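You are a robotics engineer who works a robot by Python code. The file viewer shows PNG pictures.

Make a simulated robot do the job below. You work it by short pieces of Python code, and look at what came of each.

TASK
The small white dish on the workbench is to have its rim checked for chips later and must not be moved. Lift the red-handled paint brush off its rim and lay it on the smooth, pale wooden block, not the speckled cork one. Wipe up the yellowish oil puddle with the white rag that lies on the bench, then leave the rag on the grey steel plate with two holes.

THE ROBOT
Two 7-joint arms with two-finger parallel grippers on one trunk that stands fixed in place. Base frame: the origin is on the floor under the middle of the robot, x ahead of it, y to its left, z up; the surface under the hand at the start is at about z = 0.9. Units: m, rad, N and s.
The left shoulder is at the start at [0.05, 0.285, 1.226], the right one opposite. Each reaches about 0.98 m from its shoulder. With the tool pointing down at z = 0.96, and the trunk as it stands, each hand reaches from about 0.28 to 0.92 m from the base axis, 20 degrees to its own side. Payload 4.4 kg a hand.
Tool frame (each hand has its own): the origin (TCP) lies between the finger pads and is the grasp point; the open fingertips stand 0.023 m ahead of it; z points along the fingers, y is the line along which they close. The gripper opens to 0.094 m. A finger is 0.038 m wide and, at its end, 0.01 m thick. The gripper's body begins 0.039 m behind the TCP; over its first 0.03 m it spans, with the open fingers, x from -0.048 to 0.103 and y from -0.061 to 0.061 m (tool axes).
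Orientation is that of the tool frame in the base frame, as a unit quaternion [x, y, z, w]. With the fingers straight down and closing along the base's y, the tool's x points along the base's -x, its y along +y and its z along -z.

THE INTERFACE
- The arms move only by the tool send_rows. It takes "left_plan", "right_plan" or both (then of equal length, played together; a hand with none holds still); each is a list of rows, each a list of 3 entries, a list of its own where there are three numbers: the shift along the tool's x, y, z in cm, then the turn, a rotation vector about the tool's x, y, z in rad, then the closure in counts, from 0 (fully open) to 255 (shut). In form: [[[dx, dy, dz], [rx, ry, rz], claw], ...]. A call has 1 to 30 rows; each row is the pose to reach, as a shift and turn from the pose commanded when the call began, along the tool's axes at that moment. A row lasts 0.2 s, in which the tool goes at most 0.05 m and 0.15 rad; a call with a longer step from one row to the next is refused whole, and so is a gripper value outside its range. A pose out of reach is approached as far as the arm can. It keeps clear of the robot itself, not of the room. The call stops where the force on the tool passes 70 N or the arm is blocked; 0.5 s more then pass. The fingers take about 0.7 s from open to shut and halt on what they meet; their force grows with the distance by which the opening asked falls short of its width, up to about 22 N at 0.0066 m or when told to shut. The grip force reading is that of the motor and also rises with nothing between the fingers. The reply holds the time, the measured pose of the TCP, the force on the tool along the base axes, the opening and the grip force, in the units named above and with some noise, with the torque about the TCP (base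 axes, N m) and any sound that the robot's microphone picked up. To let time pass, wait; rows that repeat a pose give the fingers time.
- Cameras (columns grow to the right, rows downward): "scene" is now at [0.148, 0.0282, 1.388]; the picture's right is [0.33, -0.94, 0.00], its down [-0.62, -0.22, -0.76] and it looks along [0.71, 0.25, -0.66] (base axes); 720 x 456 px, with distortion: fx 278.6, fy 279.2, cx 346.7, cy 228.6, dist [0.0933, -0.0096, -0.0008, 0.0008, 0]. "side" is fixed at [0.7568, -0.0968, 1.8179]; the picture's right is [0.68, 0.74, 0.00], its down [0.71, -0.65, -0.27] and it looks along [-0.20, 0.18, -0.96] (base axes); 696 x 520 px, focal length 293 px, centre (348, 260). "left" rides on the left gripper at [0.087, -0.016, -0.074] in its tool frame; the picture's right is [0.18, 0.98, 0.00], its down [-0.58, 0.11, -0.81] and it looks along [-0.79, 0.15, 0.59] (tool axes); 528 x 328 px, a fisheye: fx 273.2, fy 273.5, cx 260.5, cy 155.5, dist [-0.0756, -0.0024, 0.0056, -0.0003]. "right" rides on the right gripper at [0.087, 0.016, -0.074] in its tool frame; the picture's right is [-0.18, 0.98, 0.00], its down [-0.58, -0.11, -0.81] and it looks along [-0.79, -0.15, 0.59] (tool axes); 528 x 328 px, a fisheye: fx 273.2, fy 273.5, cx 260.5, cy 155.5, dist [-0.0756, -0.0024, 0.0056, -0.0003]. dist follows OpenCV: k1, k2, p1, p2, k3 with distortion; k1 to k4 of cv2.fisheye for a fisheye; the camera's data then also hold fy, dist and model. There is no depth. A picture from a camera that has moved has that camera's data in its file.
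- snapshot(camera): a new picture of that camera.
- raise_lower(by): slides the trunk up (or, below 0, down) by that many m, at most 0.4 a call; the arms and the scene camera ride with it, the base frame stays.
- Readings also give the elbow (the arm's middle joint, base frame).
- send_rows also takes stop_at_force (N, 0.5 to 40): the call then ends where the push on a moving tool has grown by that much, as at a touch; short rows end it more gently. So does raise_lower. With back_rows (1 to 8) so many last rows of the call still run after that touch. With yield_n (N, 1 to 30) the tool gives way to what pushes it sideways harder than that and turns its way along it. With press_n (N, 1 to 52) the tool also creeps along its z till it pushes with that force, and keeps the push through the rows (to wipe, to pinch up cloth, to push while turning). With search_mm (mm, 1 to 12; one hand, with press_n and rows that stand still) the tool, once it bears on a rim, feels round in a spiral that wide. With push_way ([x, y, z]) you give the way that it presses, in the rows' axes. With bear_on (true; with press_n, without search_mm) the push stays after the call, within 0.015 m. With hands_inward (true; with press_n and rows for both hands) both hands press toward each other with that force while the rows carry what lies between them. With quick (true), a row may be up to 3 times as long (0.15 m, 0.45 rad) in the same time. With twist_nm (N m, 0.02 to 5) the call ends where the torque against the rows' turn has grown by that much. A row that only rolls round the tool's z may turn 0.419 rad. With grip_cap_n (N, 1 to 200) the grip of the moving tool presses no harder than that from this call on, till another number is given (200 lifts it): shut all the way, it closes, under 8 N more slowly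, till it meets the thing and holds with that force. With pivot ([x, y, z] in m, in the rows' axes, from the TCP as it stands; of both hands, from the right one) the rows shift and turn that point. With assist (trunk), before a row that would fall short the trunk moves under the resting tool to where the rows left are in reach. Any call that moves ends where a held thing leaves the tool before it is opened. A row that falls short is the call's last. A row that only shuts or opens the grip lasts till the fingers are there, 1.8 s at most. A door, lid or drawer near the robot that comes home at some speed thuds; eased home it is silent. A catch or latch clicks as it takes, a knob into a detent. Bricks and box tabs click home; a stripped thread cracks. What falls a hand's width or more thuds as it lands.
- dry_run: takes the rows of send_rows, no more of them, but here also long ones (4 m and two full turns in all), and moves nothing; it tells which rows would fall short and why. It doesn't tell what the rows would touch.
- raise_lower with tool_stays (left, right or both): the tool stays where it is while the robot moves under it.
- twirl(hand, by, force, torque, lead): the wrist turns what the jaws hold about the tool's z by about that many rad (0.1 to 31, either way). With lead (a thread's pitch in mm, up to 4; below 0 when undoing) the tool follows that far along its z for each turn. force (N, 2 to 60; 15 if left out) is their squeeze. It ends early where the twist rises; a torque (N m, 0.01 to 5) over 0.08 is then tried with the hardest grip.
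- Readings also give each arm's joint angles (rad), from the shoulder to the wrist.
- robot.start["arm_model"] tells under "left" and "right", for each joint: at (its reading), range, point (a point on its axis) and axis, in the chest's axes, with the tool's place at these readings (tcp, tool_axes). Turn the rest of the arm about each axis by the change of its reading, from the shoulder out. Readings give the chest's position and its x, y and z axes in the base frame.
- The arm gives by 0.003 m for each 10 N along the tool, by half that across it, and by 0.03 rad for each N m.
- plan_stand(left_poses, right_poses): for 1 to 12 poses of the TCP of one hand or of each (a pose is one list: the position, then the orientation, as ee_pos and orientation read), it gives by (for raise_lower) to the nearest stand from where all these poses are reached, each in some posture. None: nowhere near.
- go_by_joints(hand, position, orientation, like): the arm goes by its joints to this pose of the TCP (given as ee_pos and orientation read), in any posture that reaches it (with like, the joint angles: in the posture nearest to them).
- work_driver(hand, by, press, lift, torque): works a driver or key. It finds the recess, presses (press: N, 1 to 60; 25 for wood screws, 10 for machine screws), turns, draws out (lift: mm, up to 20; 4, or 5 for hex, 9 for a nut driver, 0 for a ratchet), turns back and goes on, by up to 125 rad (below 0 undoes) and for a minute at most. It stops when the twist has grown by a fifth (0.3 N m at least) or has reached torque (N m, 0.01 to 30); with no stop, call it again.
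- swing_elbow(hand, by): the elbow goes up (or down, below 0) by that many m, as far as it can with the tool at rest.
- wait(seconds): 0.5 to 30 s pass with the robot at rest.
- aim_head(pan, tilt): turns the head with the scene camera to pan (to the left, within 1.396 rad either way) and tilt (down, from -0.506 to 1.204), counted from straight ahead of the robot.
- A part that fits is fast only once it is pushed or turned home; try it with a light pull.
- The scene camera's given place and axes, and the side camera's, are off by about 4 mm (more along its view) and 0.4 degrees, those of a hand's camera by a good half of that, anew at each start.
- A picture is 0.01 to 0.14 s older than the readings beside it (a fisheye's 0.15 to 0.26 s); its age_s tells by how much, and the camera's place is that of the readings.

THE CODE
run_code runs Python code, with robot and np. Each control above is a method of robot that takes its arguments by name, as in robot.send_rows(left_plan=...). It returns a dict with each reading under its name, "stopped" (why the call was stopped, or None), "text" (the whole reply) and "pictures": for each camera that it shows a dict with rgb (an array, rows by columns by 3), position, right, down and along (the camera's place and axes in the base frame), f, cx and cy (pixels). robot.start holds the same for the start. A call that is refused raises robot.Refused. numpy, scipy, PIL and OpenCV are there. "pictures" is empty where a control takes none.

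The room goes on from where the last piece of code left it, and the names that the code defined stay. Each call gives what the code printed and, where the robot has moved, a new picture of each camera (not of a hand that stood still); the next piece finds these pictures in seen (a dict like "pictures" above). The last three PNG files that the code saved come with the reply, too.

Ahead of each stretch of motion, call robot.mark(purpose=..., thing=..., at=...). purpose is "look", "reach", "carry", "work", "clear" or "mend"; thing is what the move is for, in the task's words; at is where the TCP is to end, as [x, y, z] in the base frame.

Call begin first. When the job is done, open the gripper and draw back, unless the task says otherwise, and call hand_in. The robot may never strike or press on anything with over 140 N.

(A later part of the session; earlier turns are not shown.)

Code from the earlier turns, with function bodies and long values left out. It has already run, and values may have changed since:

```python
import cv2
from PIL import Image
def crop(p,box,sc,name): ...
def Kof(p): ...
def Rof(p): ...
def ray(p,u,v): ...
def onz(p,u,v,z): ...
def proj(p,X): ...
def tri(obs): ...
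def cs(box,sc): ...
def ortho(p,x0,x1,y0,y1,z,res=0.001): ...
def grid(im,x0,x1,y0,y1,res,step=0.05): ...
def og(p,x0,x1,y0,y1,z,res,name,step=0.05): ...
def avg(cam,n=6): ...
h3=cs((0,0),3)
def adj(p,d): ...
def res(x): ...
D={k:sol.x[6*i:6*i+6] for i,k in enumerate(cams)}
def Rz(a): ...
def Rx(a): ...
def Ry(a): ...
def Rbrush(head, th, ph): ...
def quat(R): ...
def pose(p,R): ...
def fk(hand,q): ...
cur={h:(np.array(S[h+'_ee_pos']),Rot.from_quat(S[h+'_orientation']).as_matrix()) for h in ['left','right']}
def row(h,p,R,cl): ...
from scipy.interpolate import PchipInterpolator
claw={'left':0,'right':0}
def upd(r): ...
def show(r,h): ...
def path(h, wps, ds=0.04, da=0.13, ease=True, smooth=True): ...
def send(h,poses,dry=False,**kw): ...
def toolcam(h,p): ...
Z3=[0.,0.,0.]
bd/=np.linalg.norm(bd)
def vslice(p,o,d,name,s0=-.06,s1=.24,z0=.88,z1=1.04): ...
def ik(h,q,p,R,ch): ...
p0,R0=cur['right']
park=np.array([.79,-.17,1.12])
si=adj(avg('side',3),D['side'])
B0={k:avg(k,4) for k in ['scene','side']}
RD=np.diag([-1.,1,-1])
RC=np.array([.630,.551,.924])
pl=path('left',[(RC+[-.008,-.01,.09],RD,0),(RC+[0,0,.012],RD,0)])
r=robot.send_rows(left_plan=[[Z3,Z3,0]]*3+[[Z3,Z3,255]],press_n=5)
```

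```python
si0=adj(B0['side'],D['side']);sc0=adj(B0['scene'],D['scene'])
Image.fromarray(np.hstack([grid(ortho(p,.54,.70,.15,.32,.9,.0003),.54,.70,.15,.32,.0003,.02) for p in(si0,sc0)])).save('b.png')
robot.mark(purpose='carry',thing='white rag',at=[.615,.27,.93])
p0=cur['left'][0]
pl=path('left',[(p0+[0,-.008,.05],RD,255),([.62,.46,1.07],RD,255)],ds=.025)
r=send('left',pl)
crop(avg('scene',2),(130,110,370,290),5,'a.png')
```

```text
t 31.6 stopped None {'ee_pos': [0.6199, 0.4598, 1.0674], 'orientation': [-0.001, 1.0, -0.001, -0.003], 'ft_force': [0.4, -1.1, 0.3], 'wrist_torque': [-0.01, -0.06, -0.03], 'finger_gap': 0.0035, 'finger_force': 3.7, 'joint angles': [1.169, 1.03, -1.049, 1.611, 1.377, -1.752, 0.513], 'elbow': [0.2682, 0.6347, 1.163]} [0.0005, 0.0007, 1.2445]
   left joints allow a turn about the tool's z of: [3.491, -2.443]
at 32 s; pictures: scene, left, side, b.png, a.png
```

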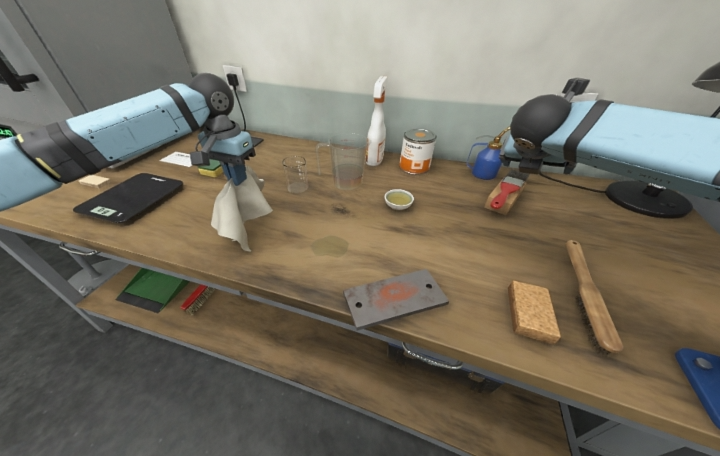

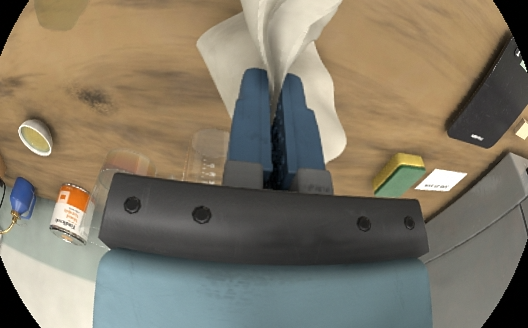

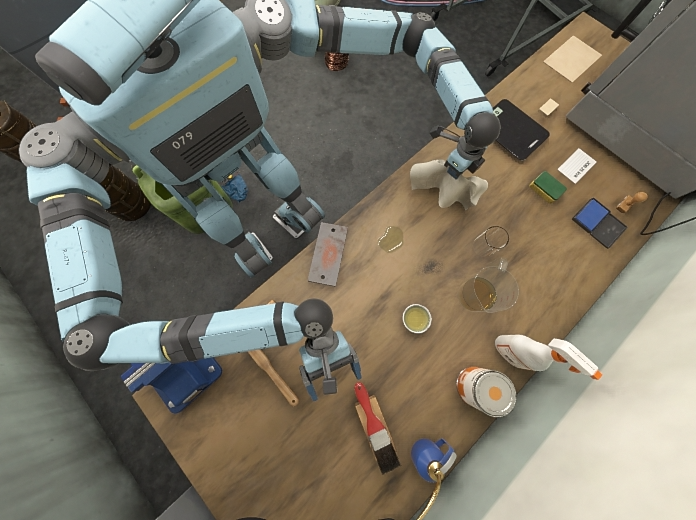

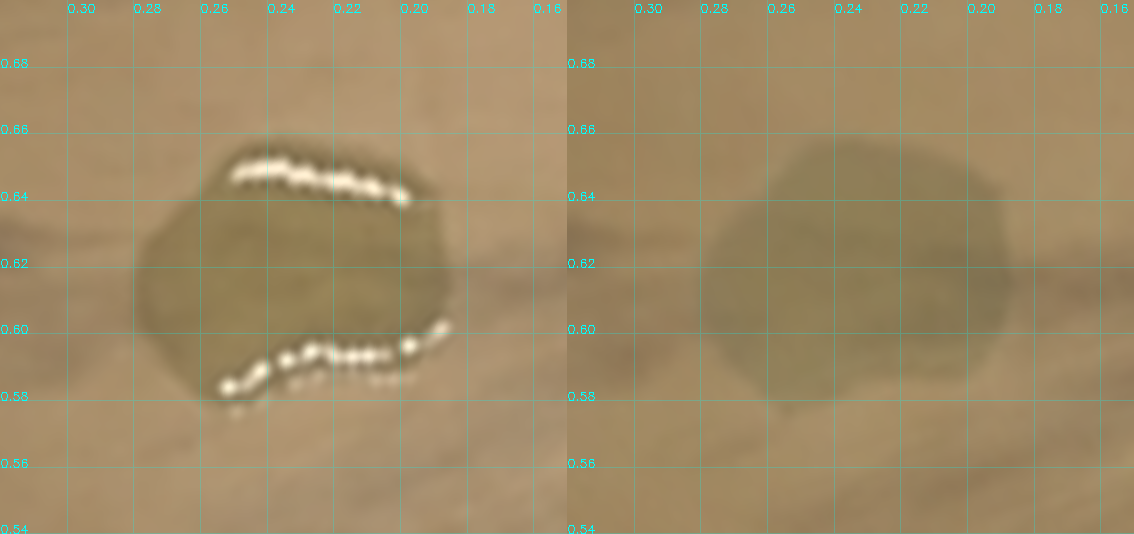

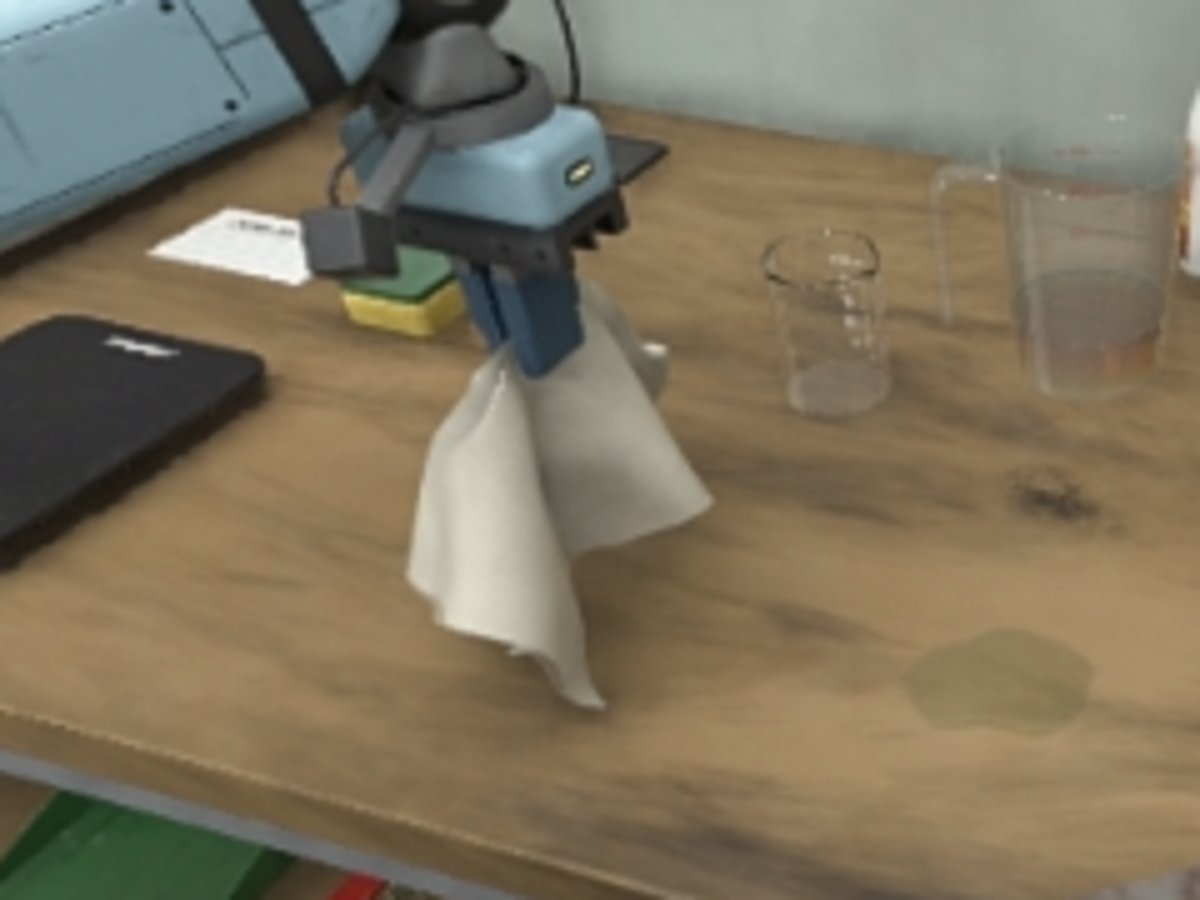

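```python
W0=np.array([.592,.295,.932])
robot.mark(purpose='carry',thing='white rag',at=[float(v) for v in W0])
pl=path('left',[([.603,.36,1.01],RD,255),(W0+[0,0,.006],RD,255)],ds=.025)
r=send('left',pl)
crop(avg('scene',2),(200,140,440,320),5,'a.png')
og(adj(avg('side',2),D['side']),.40,.92,-.08,.55,.9,.0006,'b.png')
```

```text
t 34.9 stopped None {'ee_pos': [0.5917, 0.295, 0.938], 'orientation': [0.001, 1.0, 0.0, 0.002], 'ft_force': [-0.1, -0.1, 0.8], 'wrist_torque': [0.05, 0.01, 0.0], 'finger_gap': 0.0035, 'finger_force': 4.2, 'joint angles': [1.007, 0.817, -1.159, 1.737, 1.197, -1.607, 0.831], 'elbow': [0.3092, 0.5768, 1.0914]} [0.0005, 0.0006, 1.2456]
   left joints allow a turn about the tool's z of: [3.84, -2.443]
at 35 s; pictures: scene, left, side, a.png, b.png
```

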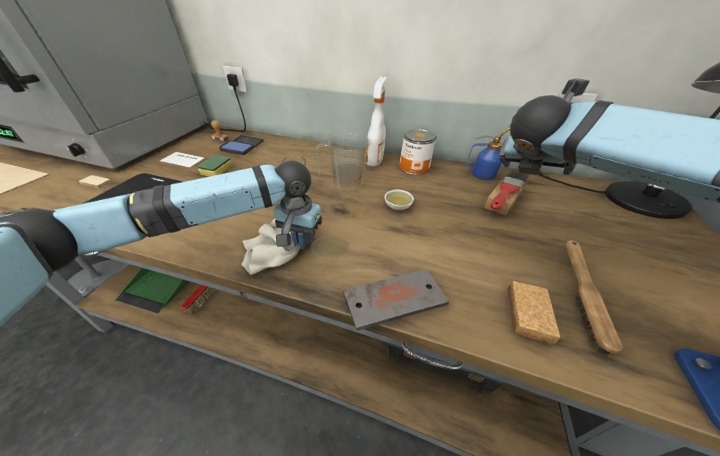

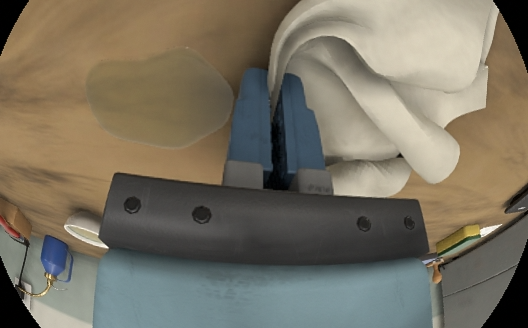

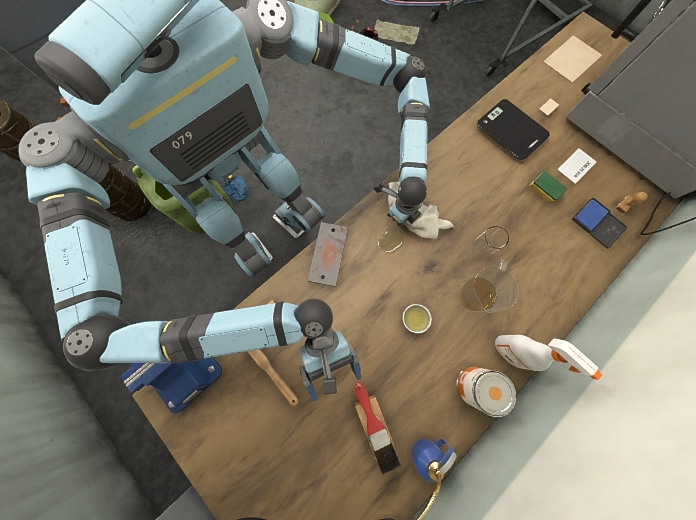

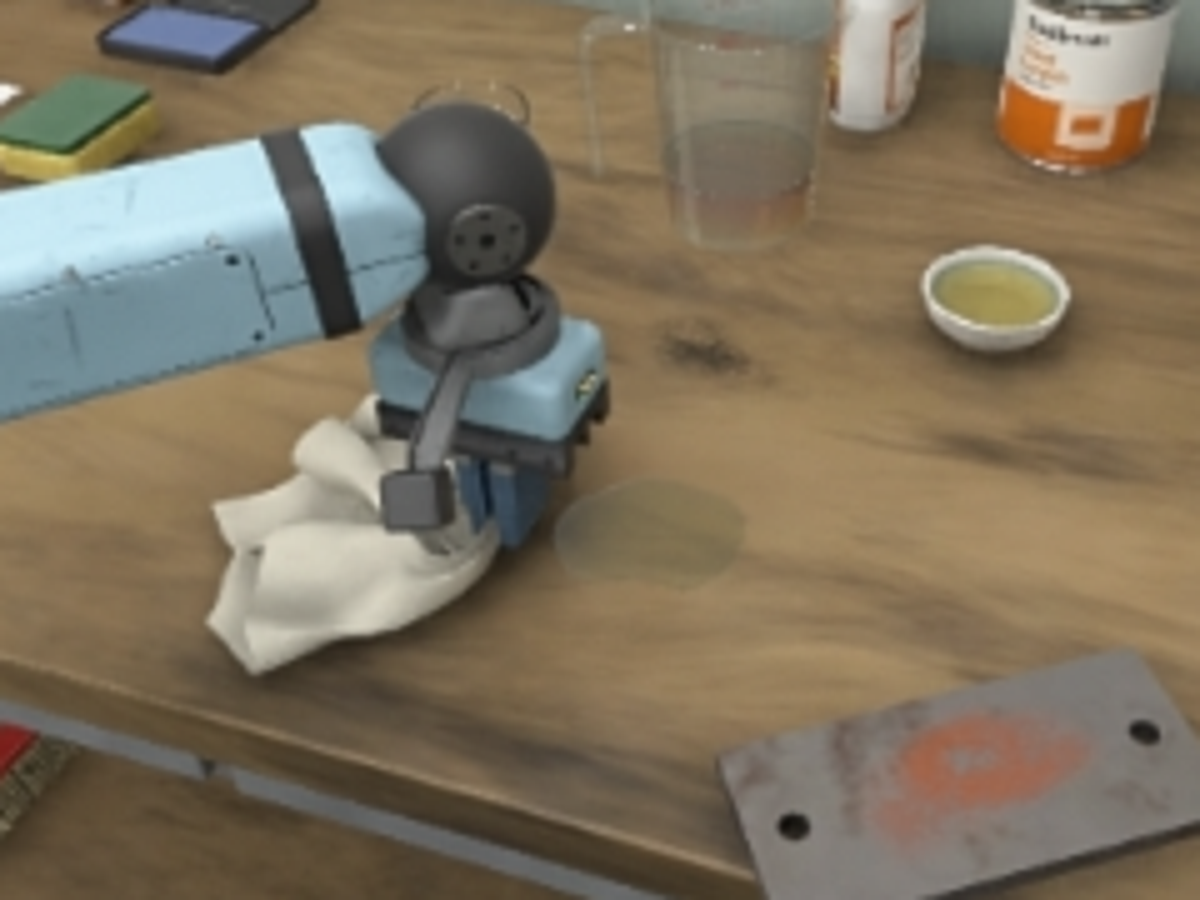

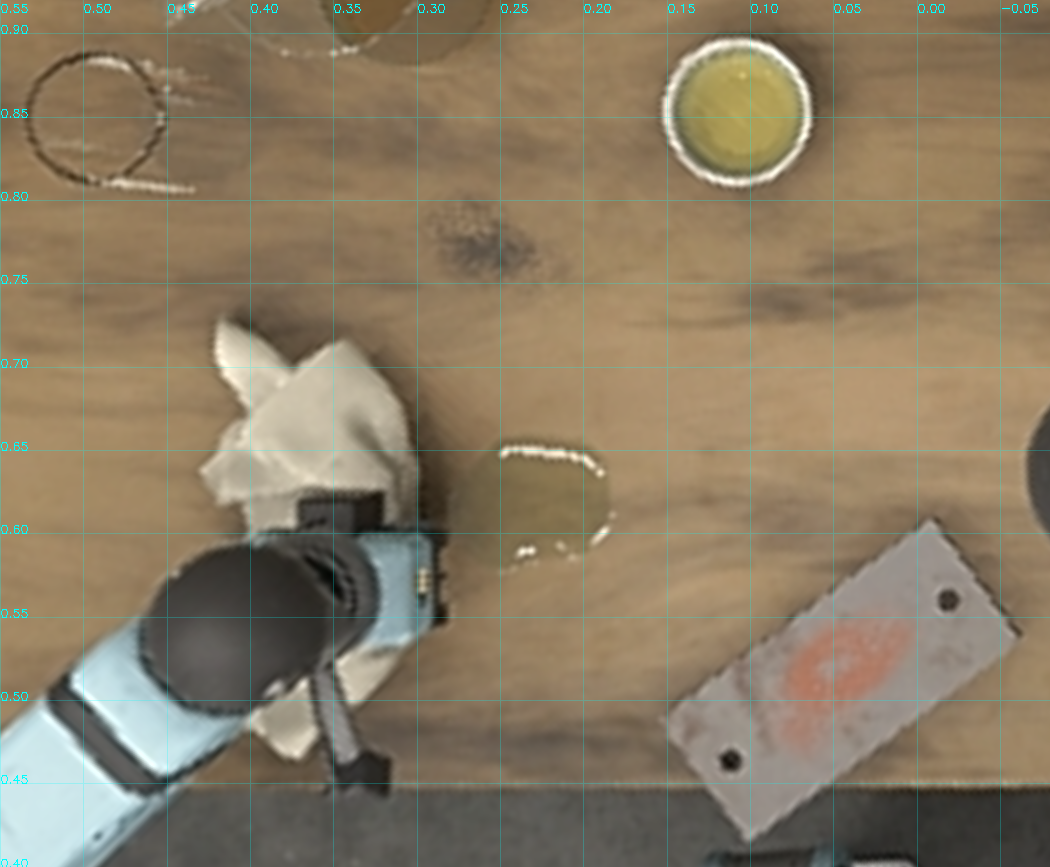

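```python
robot.mark(purpose='work',thing='yellowish oil puddle',at=[.638,.30,.927])
p0=cur['left'][0]
r=send('left',path('left',[([.595,.297,.922],RD,255)],ds=.005,ease=False),stop_at_force=3)
p0,R0=cur['left'];z=p0[2]
def flat(pts,step=.012):
    p0,R0=cur['left'];P_=np.array([p0[:2]]+pts);s=np.r_[0,np.cumsum(np.linalg.norm(np.diff(P_,axis=0),axis=1))]
    f=PchipInterpolator(s,P_);n=min(30,int(np.ceil(s[-1]/step)))
    return [(np.r_[f(t),p0[2]],R0,255) for t in np.linspace(0,s[-1],n+1)[1:]]
pl=flat([[.595,.19],[.603,.168],[.617,.162],[.631,.168],[.639,.19],[.639,.30]])
r=send('left',pl,press_n=6)
crop(avg('scene',2),(200,140,440,320),5,'a.png')
og(adj(avg('side',2),D['side']),.40,.92,-.08,.55,.9,.0006,'b.png')
crop(avg('left',2),(0,0,528,328),3,'c.png')
```

```text
t 36.7 stopped stopped in row 4 (left hand): the force on the tool changed by as much as was asked; the commanded pose now lies on the row's line, as far along as the tool got {'ee_pos': [0.5952, 0.2977, 0.9266], 'orientation': [0.002, 1.0, -0.001, 0.002], 'ft_force': [-0.2, -0.5, 1.1], 'wrist_torque': [0.02, 0.0, 0.02], 'finger_gap': 0.0037, 'finger_force': 4.3, 'joint angles': [0.993, 0.81, -1.164, 1.714, 1.183, -1.588, 0.817], 'elbow': [0.3057, 0.5753, 1.0877]} [0.0003, 0.0005, 1.2456]
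   left joints allow a turn about the tool's z of: [3.84, -2.269]
   stopped in row 4 (left hand): the force on the tool changed by as much as was asked; the commanded pose now lies on the row's line, as far along as the tool got
t 42.1 stopped None {'ee_pos': [0.6391, 0.2974, 0.9254], 'orientation': [0.001, 1.0, 0.0, 0.001], 'ft_force': [-0.4, -3.1, 4.5], 'wrist_torque': [-0.04, 0.03, 0.04], 'finger_gap': 0.0035, 'finger_force': 4.2, 'joint angles': [1.005, 0.73, -1.124, 1.562, 1.161, -1.609, 0.73], 'elbow': [0.3281, 0.5526, 1.079]} [-0.0013, -0.0005, 1.2457]
   left joints allow a turn about the tool's z of: [3.665, -2.618]
at 42 s; pictures: scene, left, side, a.png, b.png, c.png
```

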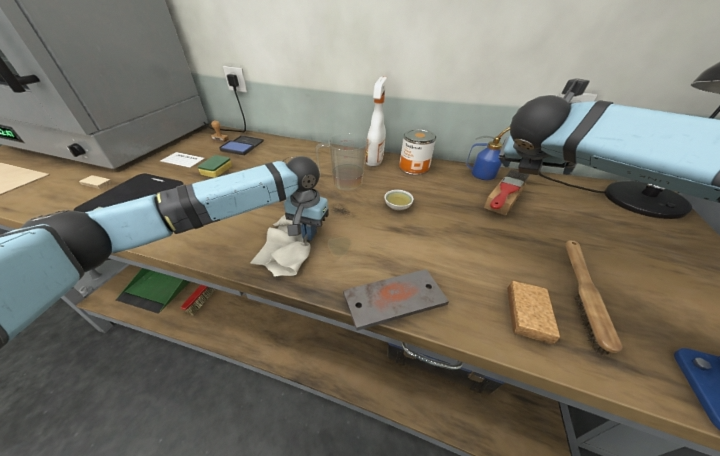

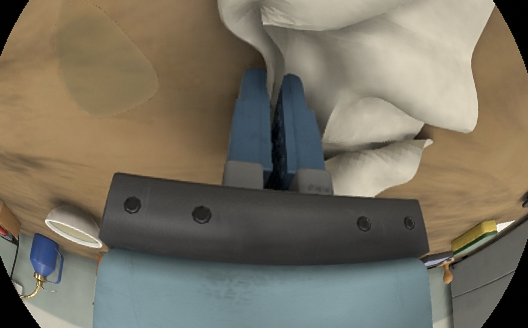

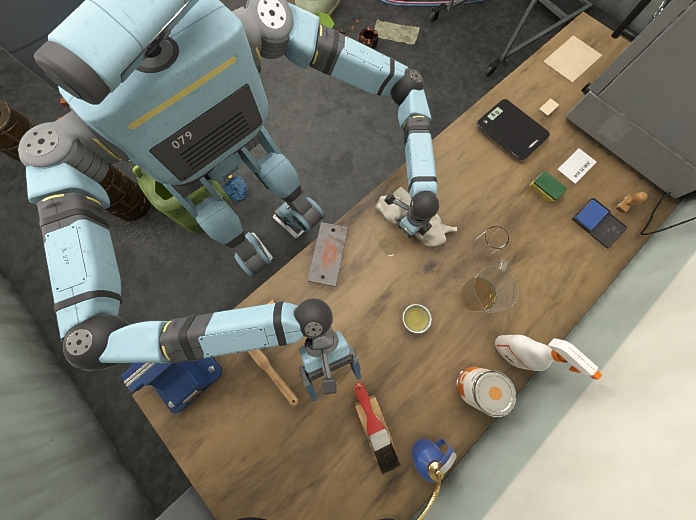

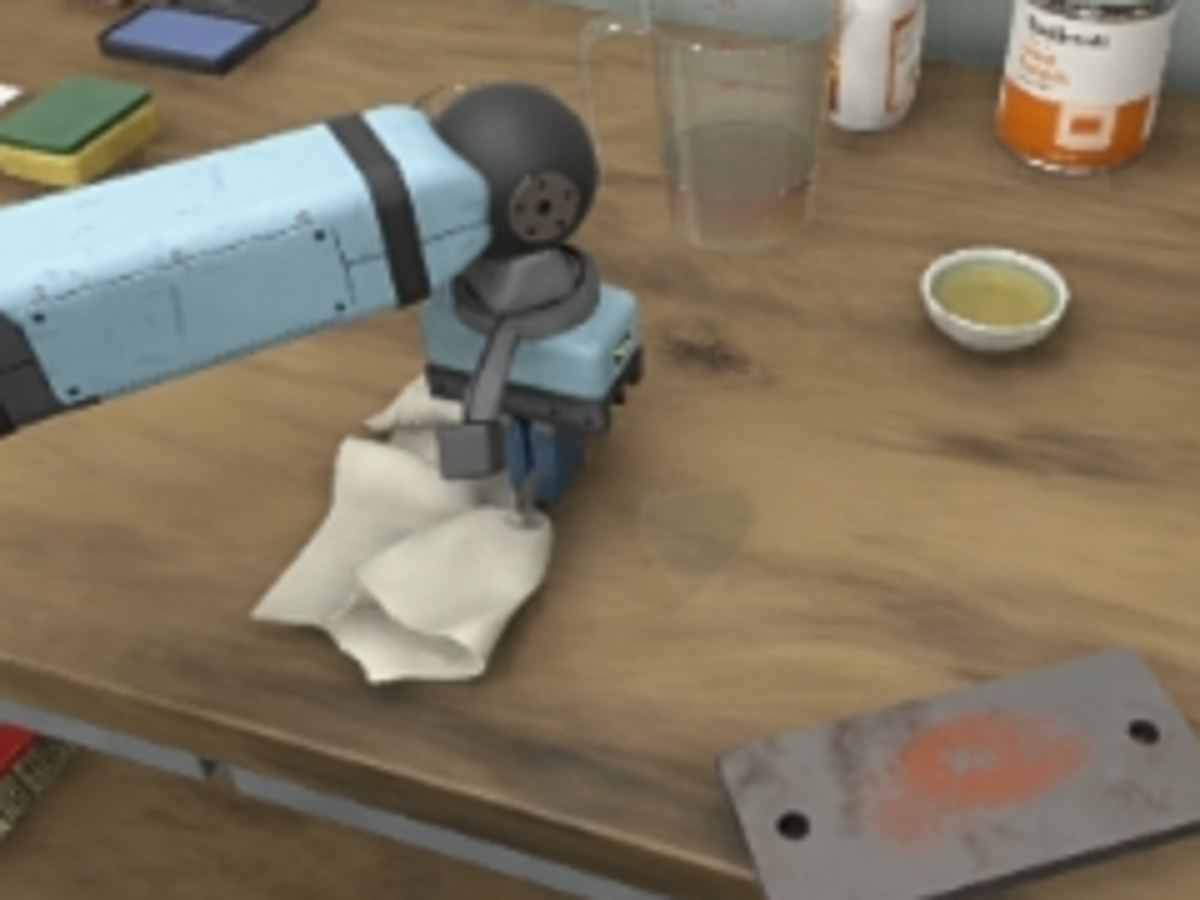

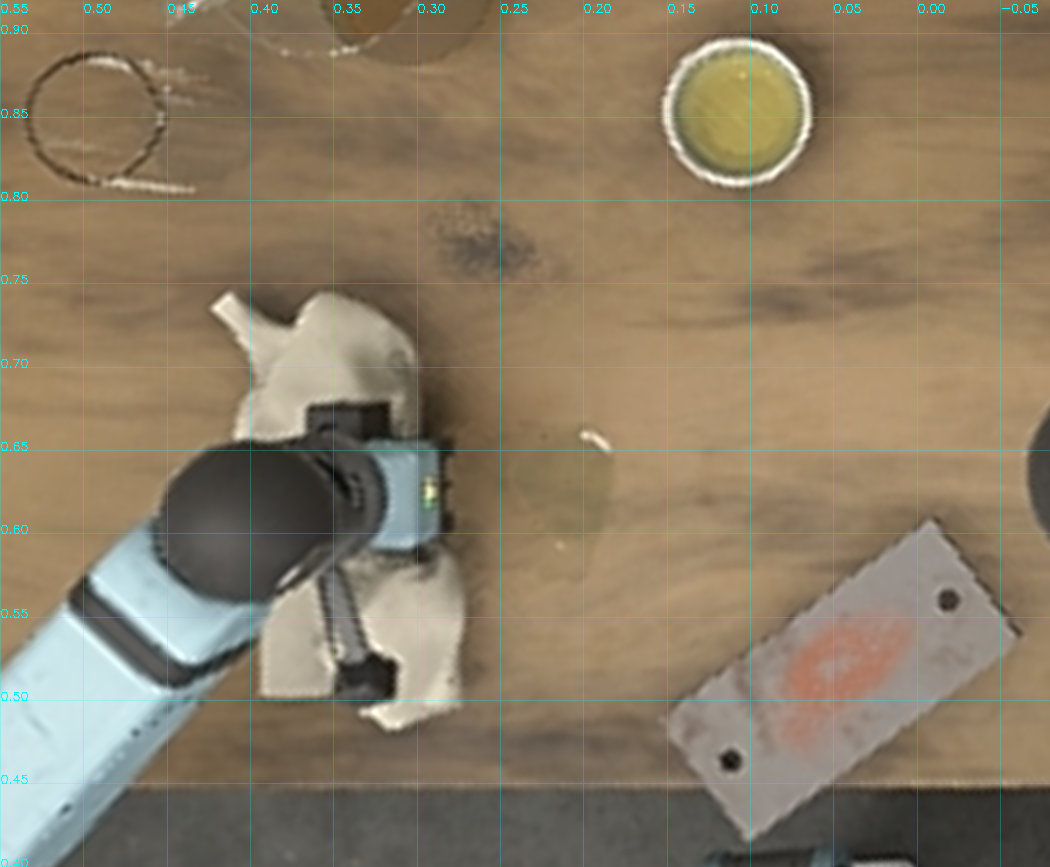

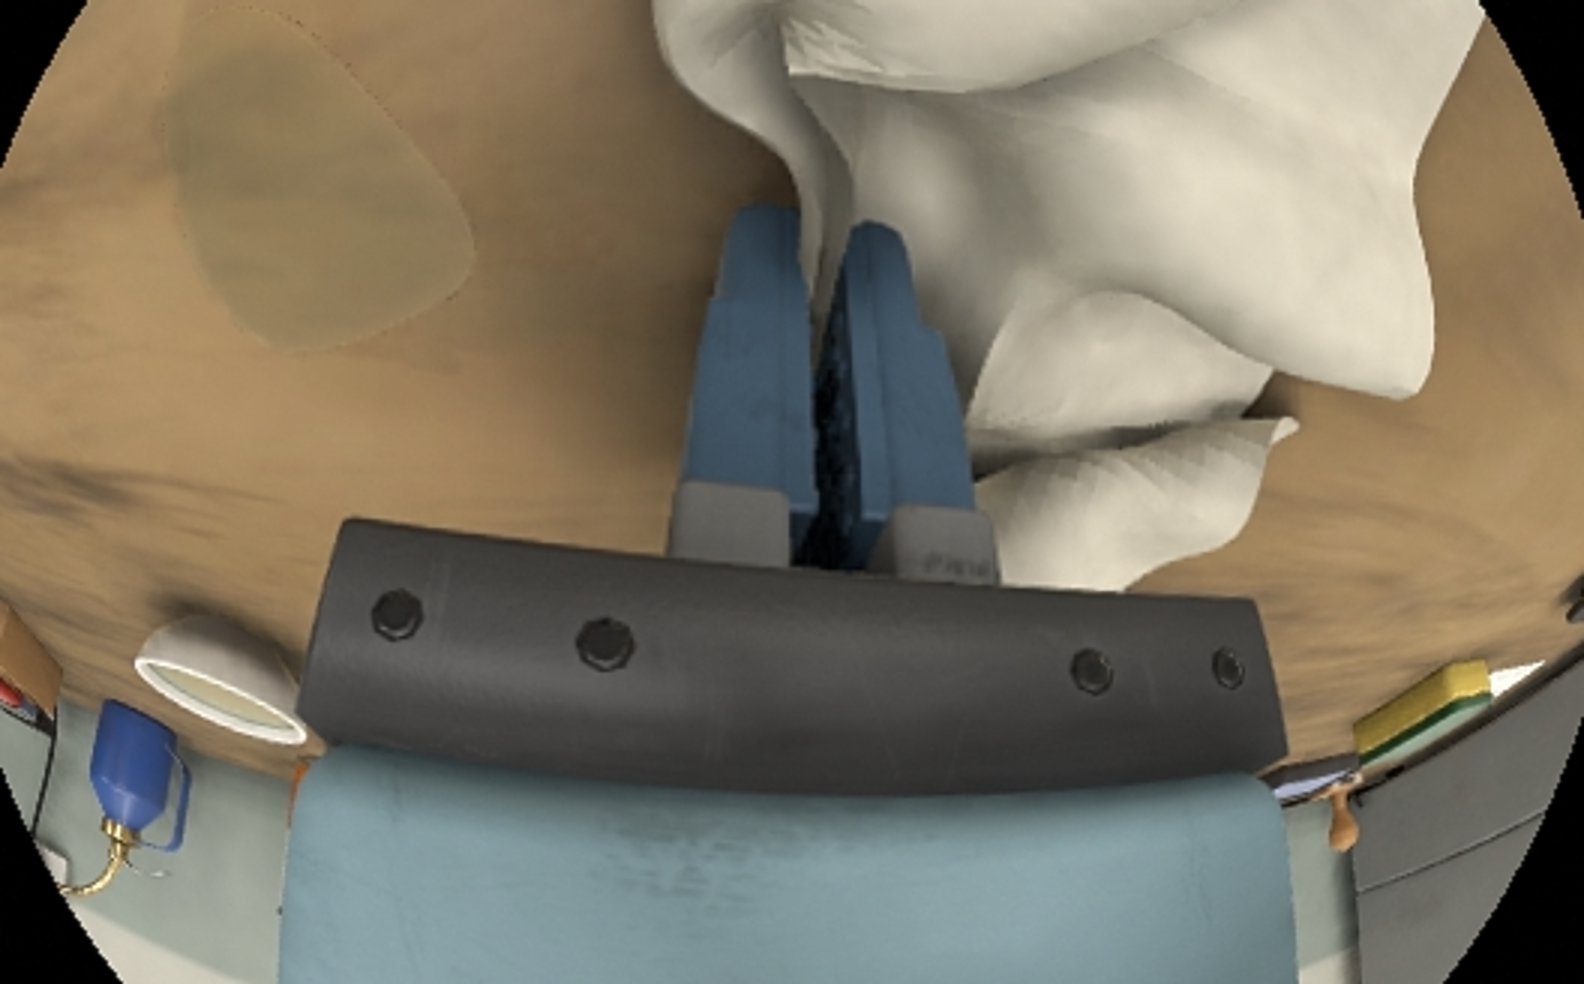

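```python
def flat_t(keys):
    p0,R0=cur['left'];t=[0]+[k[0] for k in keys];f=PchipInterpolator(t,np.array([p0[:2]]+[k[1:] for k in keys]))
    return [(np.r_[f(i),p0[2]],R0,255) for i in range(1,t[-1]+1)]
robot.mark(purpose='work',thing='yellowish oil puddle',at=[.615,.28,.926])
pl=flat_t([(1,.64,.287),(5,.645,.21),(12,.645,.135),(16,.63,.118),(20,.615,.135),(26,.615,.21),(29,.615,.27),(30,.615,.28)])
r=send('left',pl,press_n=6)
crop(avg('scene',2),(200,140,440,320),5,'a.png')
og(adj(avg('side',2),D['side']),.40,.92,-.08,.55,.9,.0006,'b.png')
crop(avg('left',2),(0,0,528,328),3,'c.png')
```

```text
t 48.6 stopped None {'ee_pos': [0.6145, 0.2807, 0.9242], 'orientation': [0.002, 1.0, 0.0, 0.001], 'ft_force': [0.1, -3.5, 5.5], 'wrist_torque': [-0.05, 0.01, -0.02], 'finger_gap': 0.0035, 'finger_force': 4.4, 'joint angles': [0.949, 0.726, -1.075, 1.648, 1.126, -1.648, 0.784], 'elbow': [0.318, 0.5513, 1.0633]} [-0.0011, -0.0008, 1.2457]
   left joints allow a turn about the tool's z of: [3.84, -2.443]
at 49 s; pictures: scene, left, side, a.png, b.png, c.png
```

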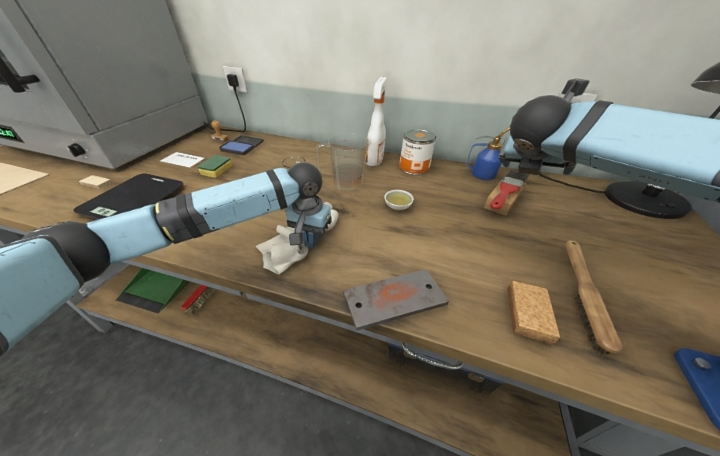

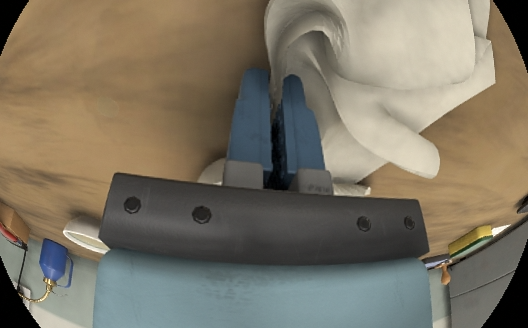

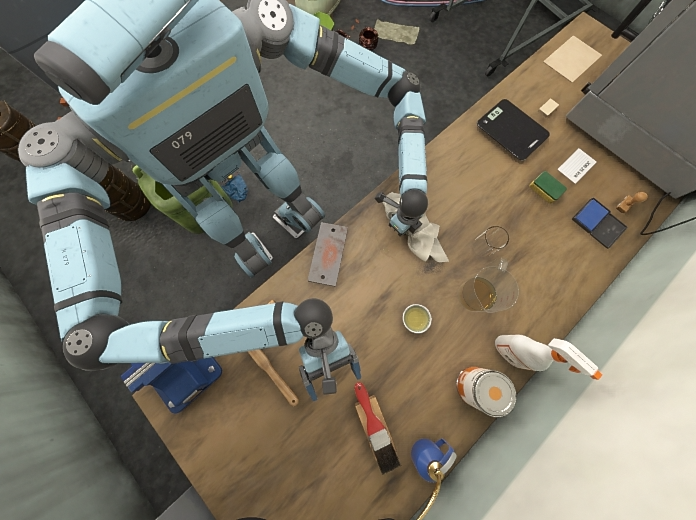

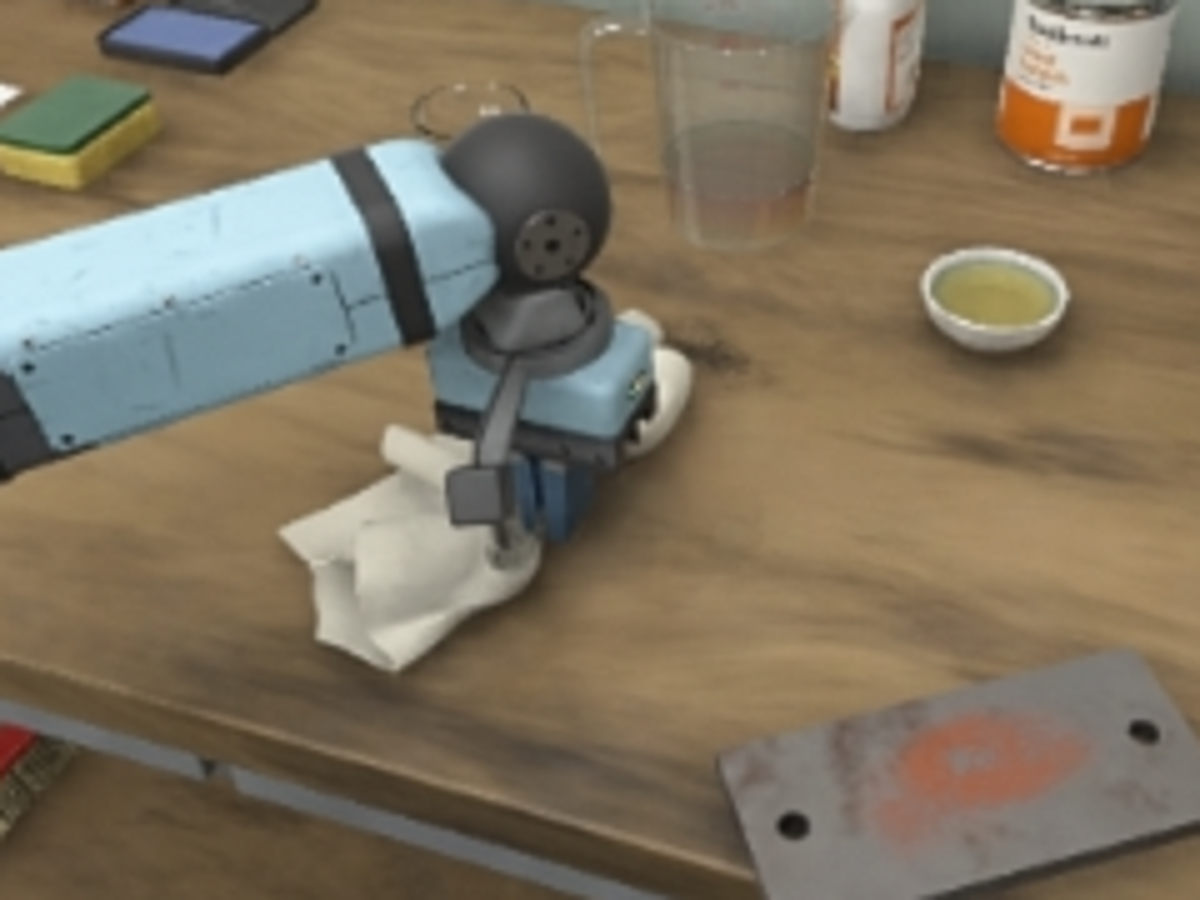

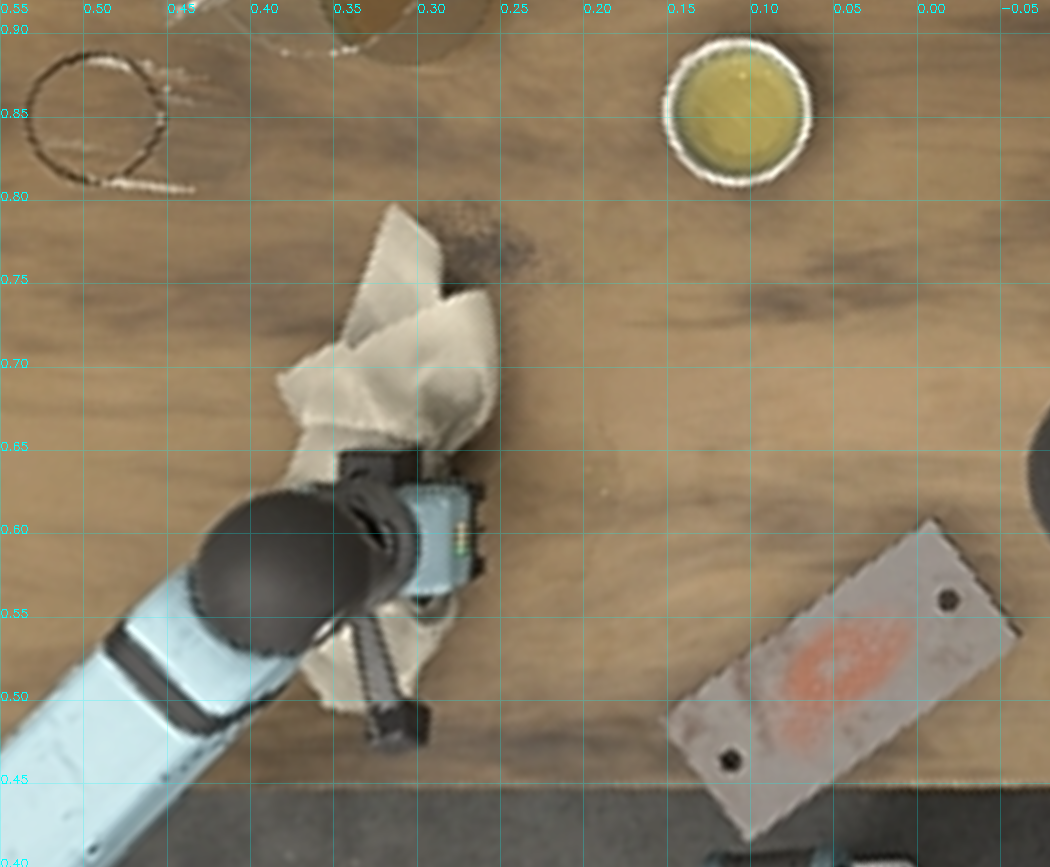

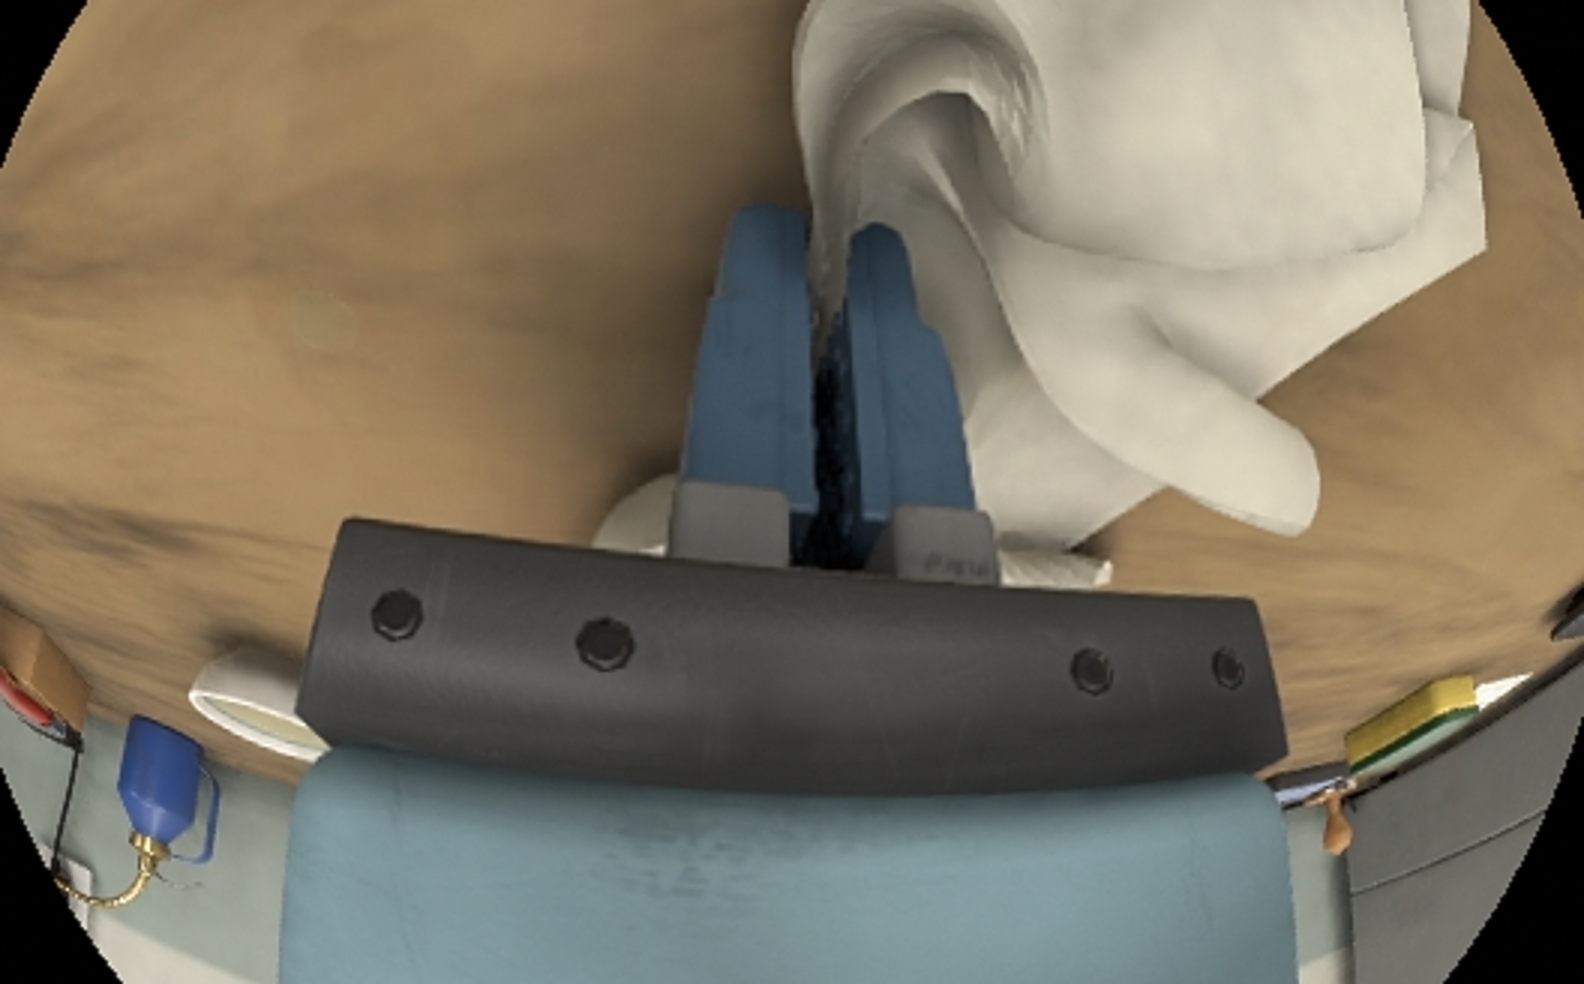

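```python
def enh(im,g=4):
    f=im.astype(float);m=np.median(f.reshape(-1,3),0);return np.clip((f-m)*g+128,0,255).astype(np.uint8)
def chroma(im,g=2500):
    f=cv2.GaussianBlur(im.astype(np.float32),(0,0),2)+1;v=f[...,1]/f[...,0];v=np.clip((v-np.median(v))*g+128,0,255).astype(np.uint8);return np.dstack([v]*3)
L=avg('left',6);si=adj(avg('side',6),D['side']);sc=adj(avg('scene',6),D['scene'])
bx=(.53,.72,.09,.30)
os_=[ortho(p,*bx,.9,.0004) for p in(L,si,sc)]
Image.fromarray(np.vstack([np.hstack([grid(f(o),*bx,.0004,.02) for o in os_]) for f in(enh,chroma)])).save('a.png')
print(onz(L,*h3(322,320),.9))
```

```text
[0.6319 0.1942 0.9   ]
at 49 s; pictures: a.png
```

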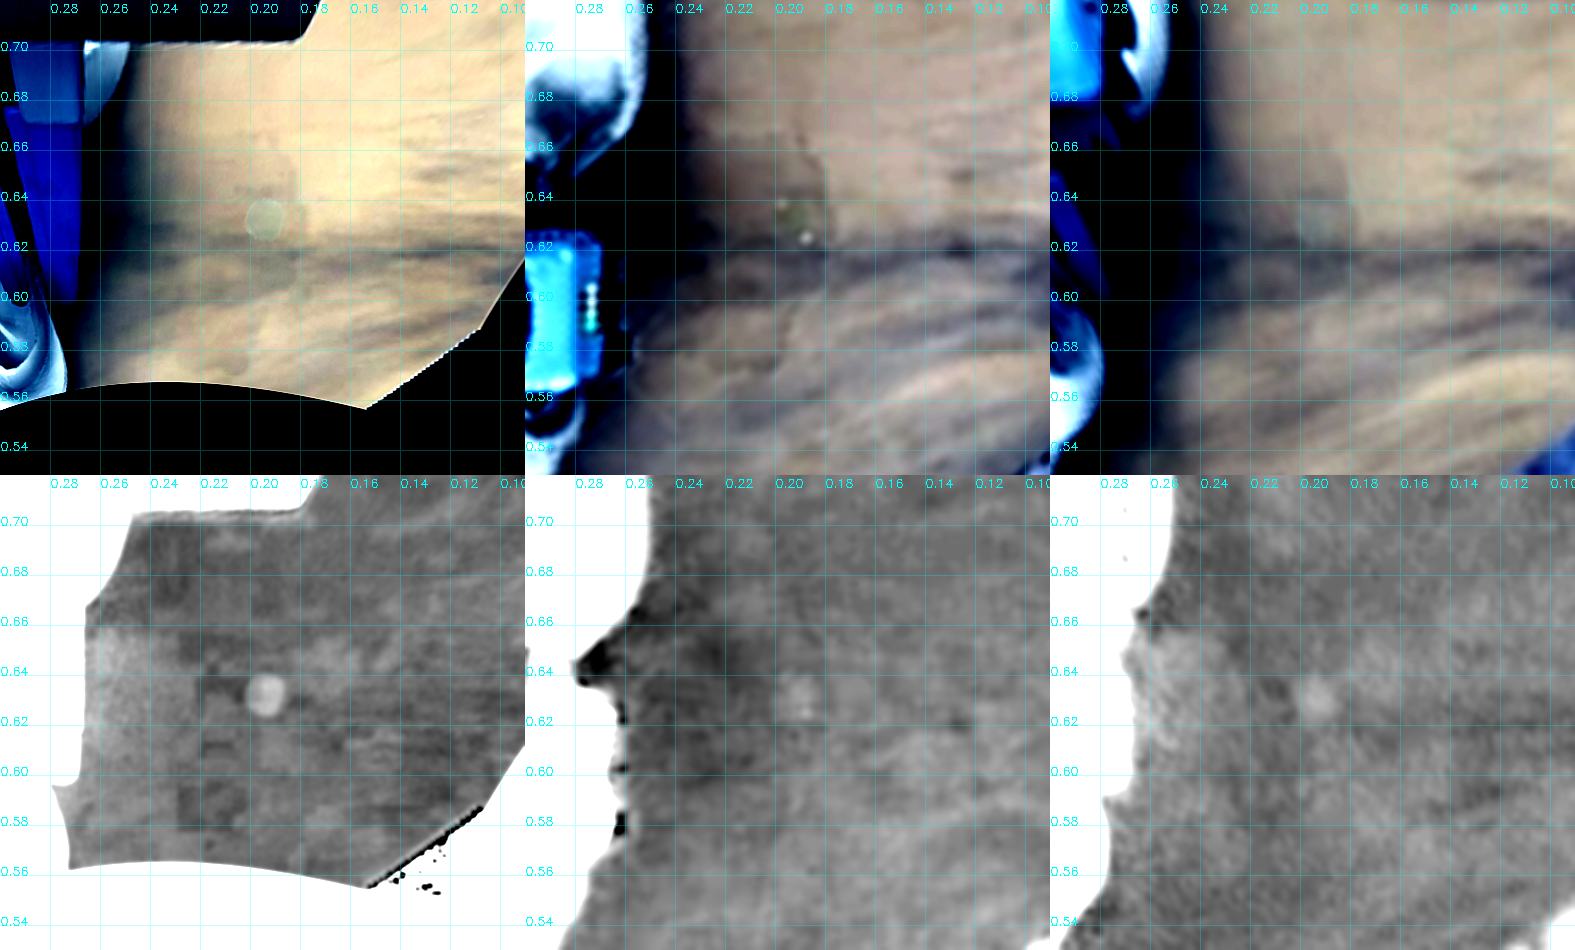

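```python
robot.mark(purpose='work',thing='yellowish oil puddle',at=[.62,.125,.925])
pl=flat_t([(1,.617,.27),(5,.628,.21),(11,.632,.15),(15,.618,.128),(19,.60,.15),(23,.615,.178),(27,.63,.15),(30,.62,.125)])
r=send('left',pl,press_n=6)
crop(avg('scene',2),(240,140,480,320),5,'a.png')
og(adj(avg('side',2),D['side']),.40,.92,-.08,.55,.9,.0006,'b.png')
```

```text
t 55.1 stopped None {'ee_pos': [0.621, 0.1271, 0.9257], 'orientation': [0.001, 1.0, 0.001, 0.002], 'ft_force': [2.0, 3.1, 6.2], 'wrist_torque': [0.1, -0.05, -0.03], 'finger_gap': 0.0036, 'finger_force': 4.2, 'joint angles': [0.983, 0.424, -1.114, 1.55, 1.026, -1.726, 0.956], 'elbow': [0.3781, 0.4405, 1.0362]} [-0.001, -0.0002, 1.2457]
   left joints allow a turn about the tool's z of: [4.014, -2.269]
at 55 s; pictures: scene, left, side, a.png, b.png
```

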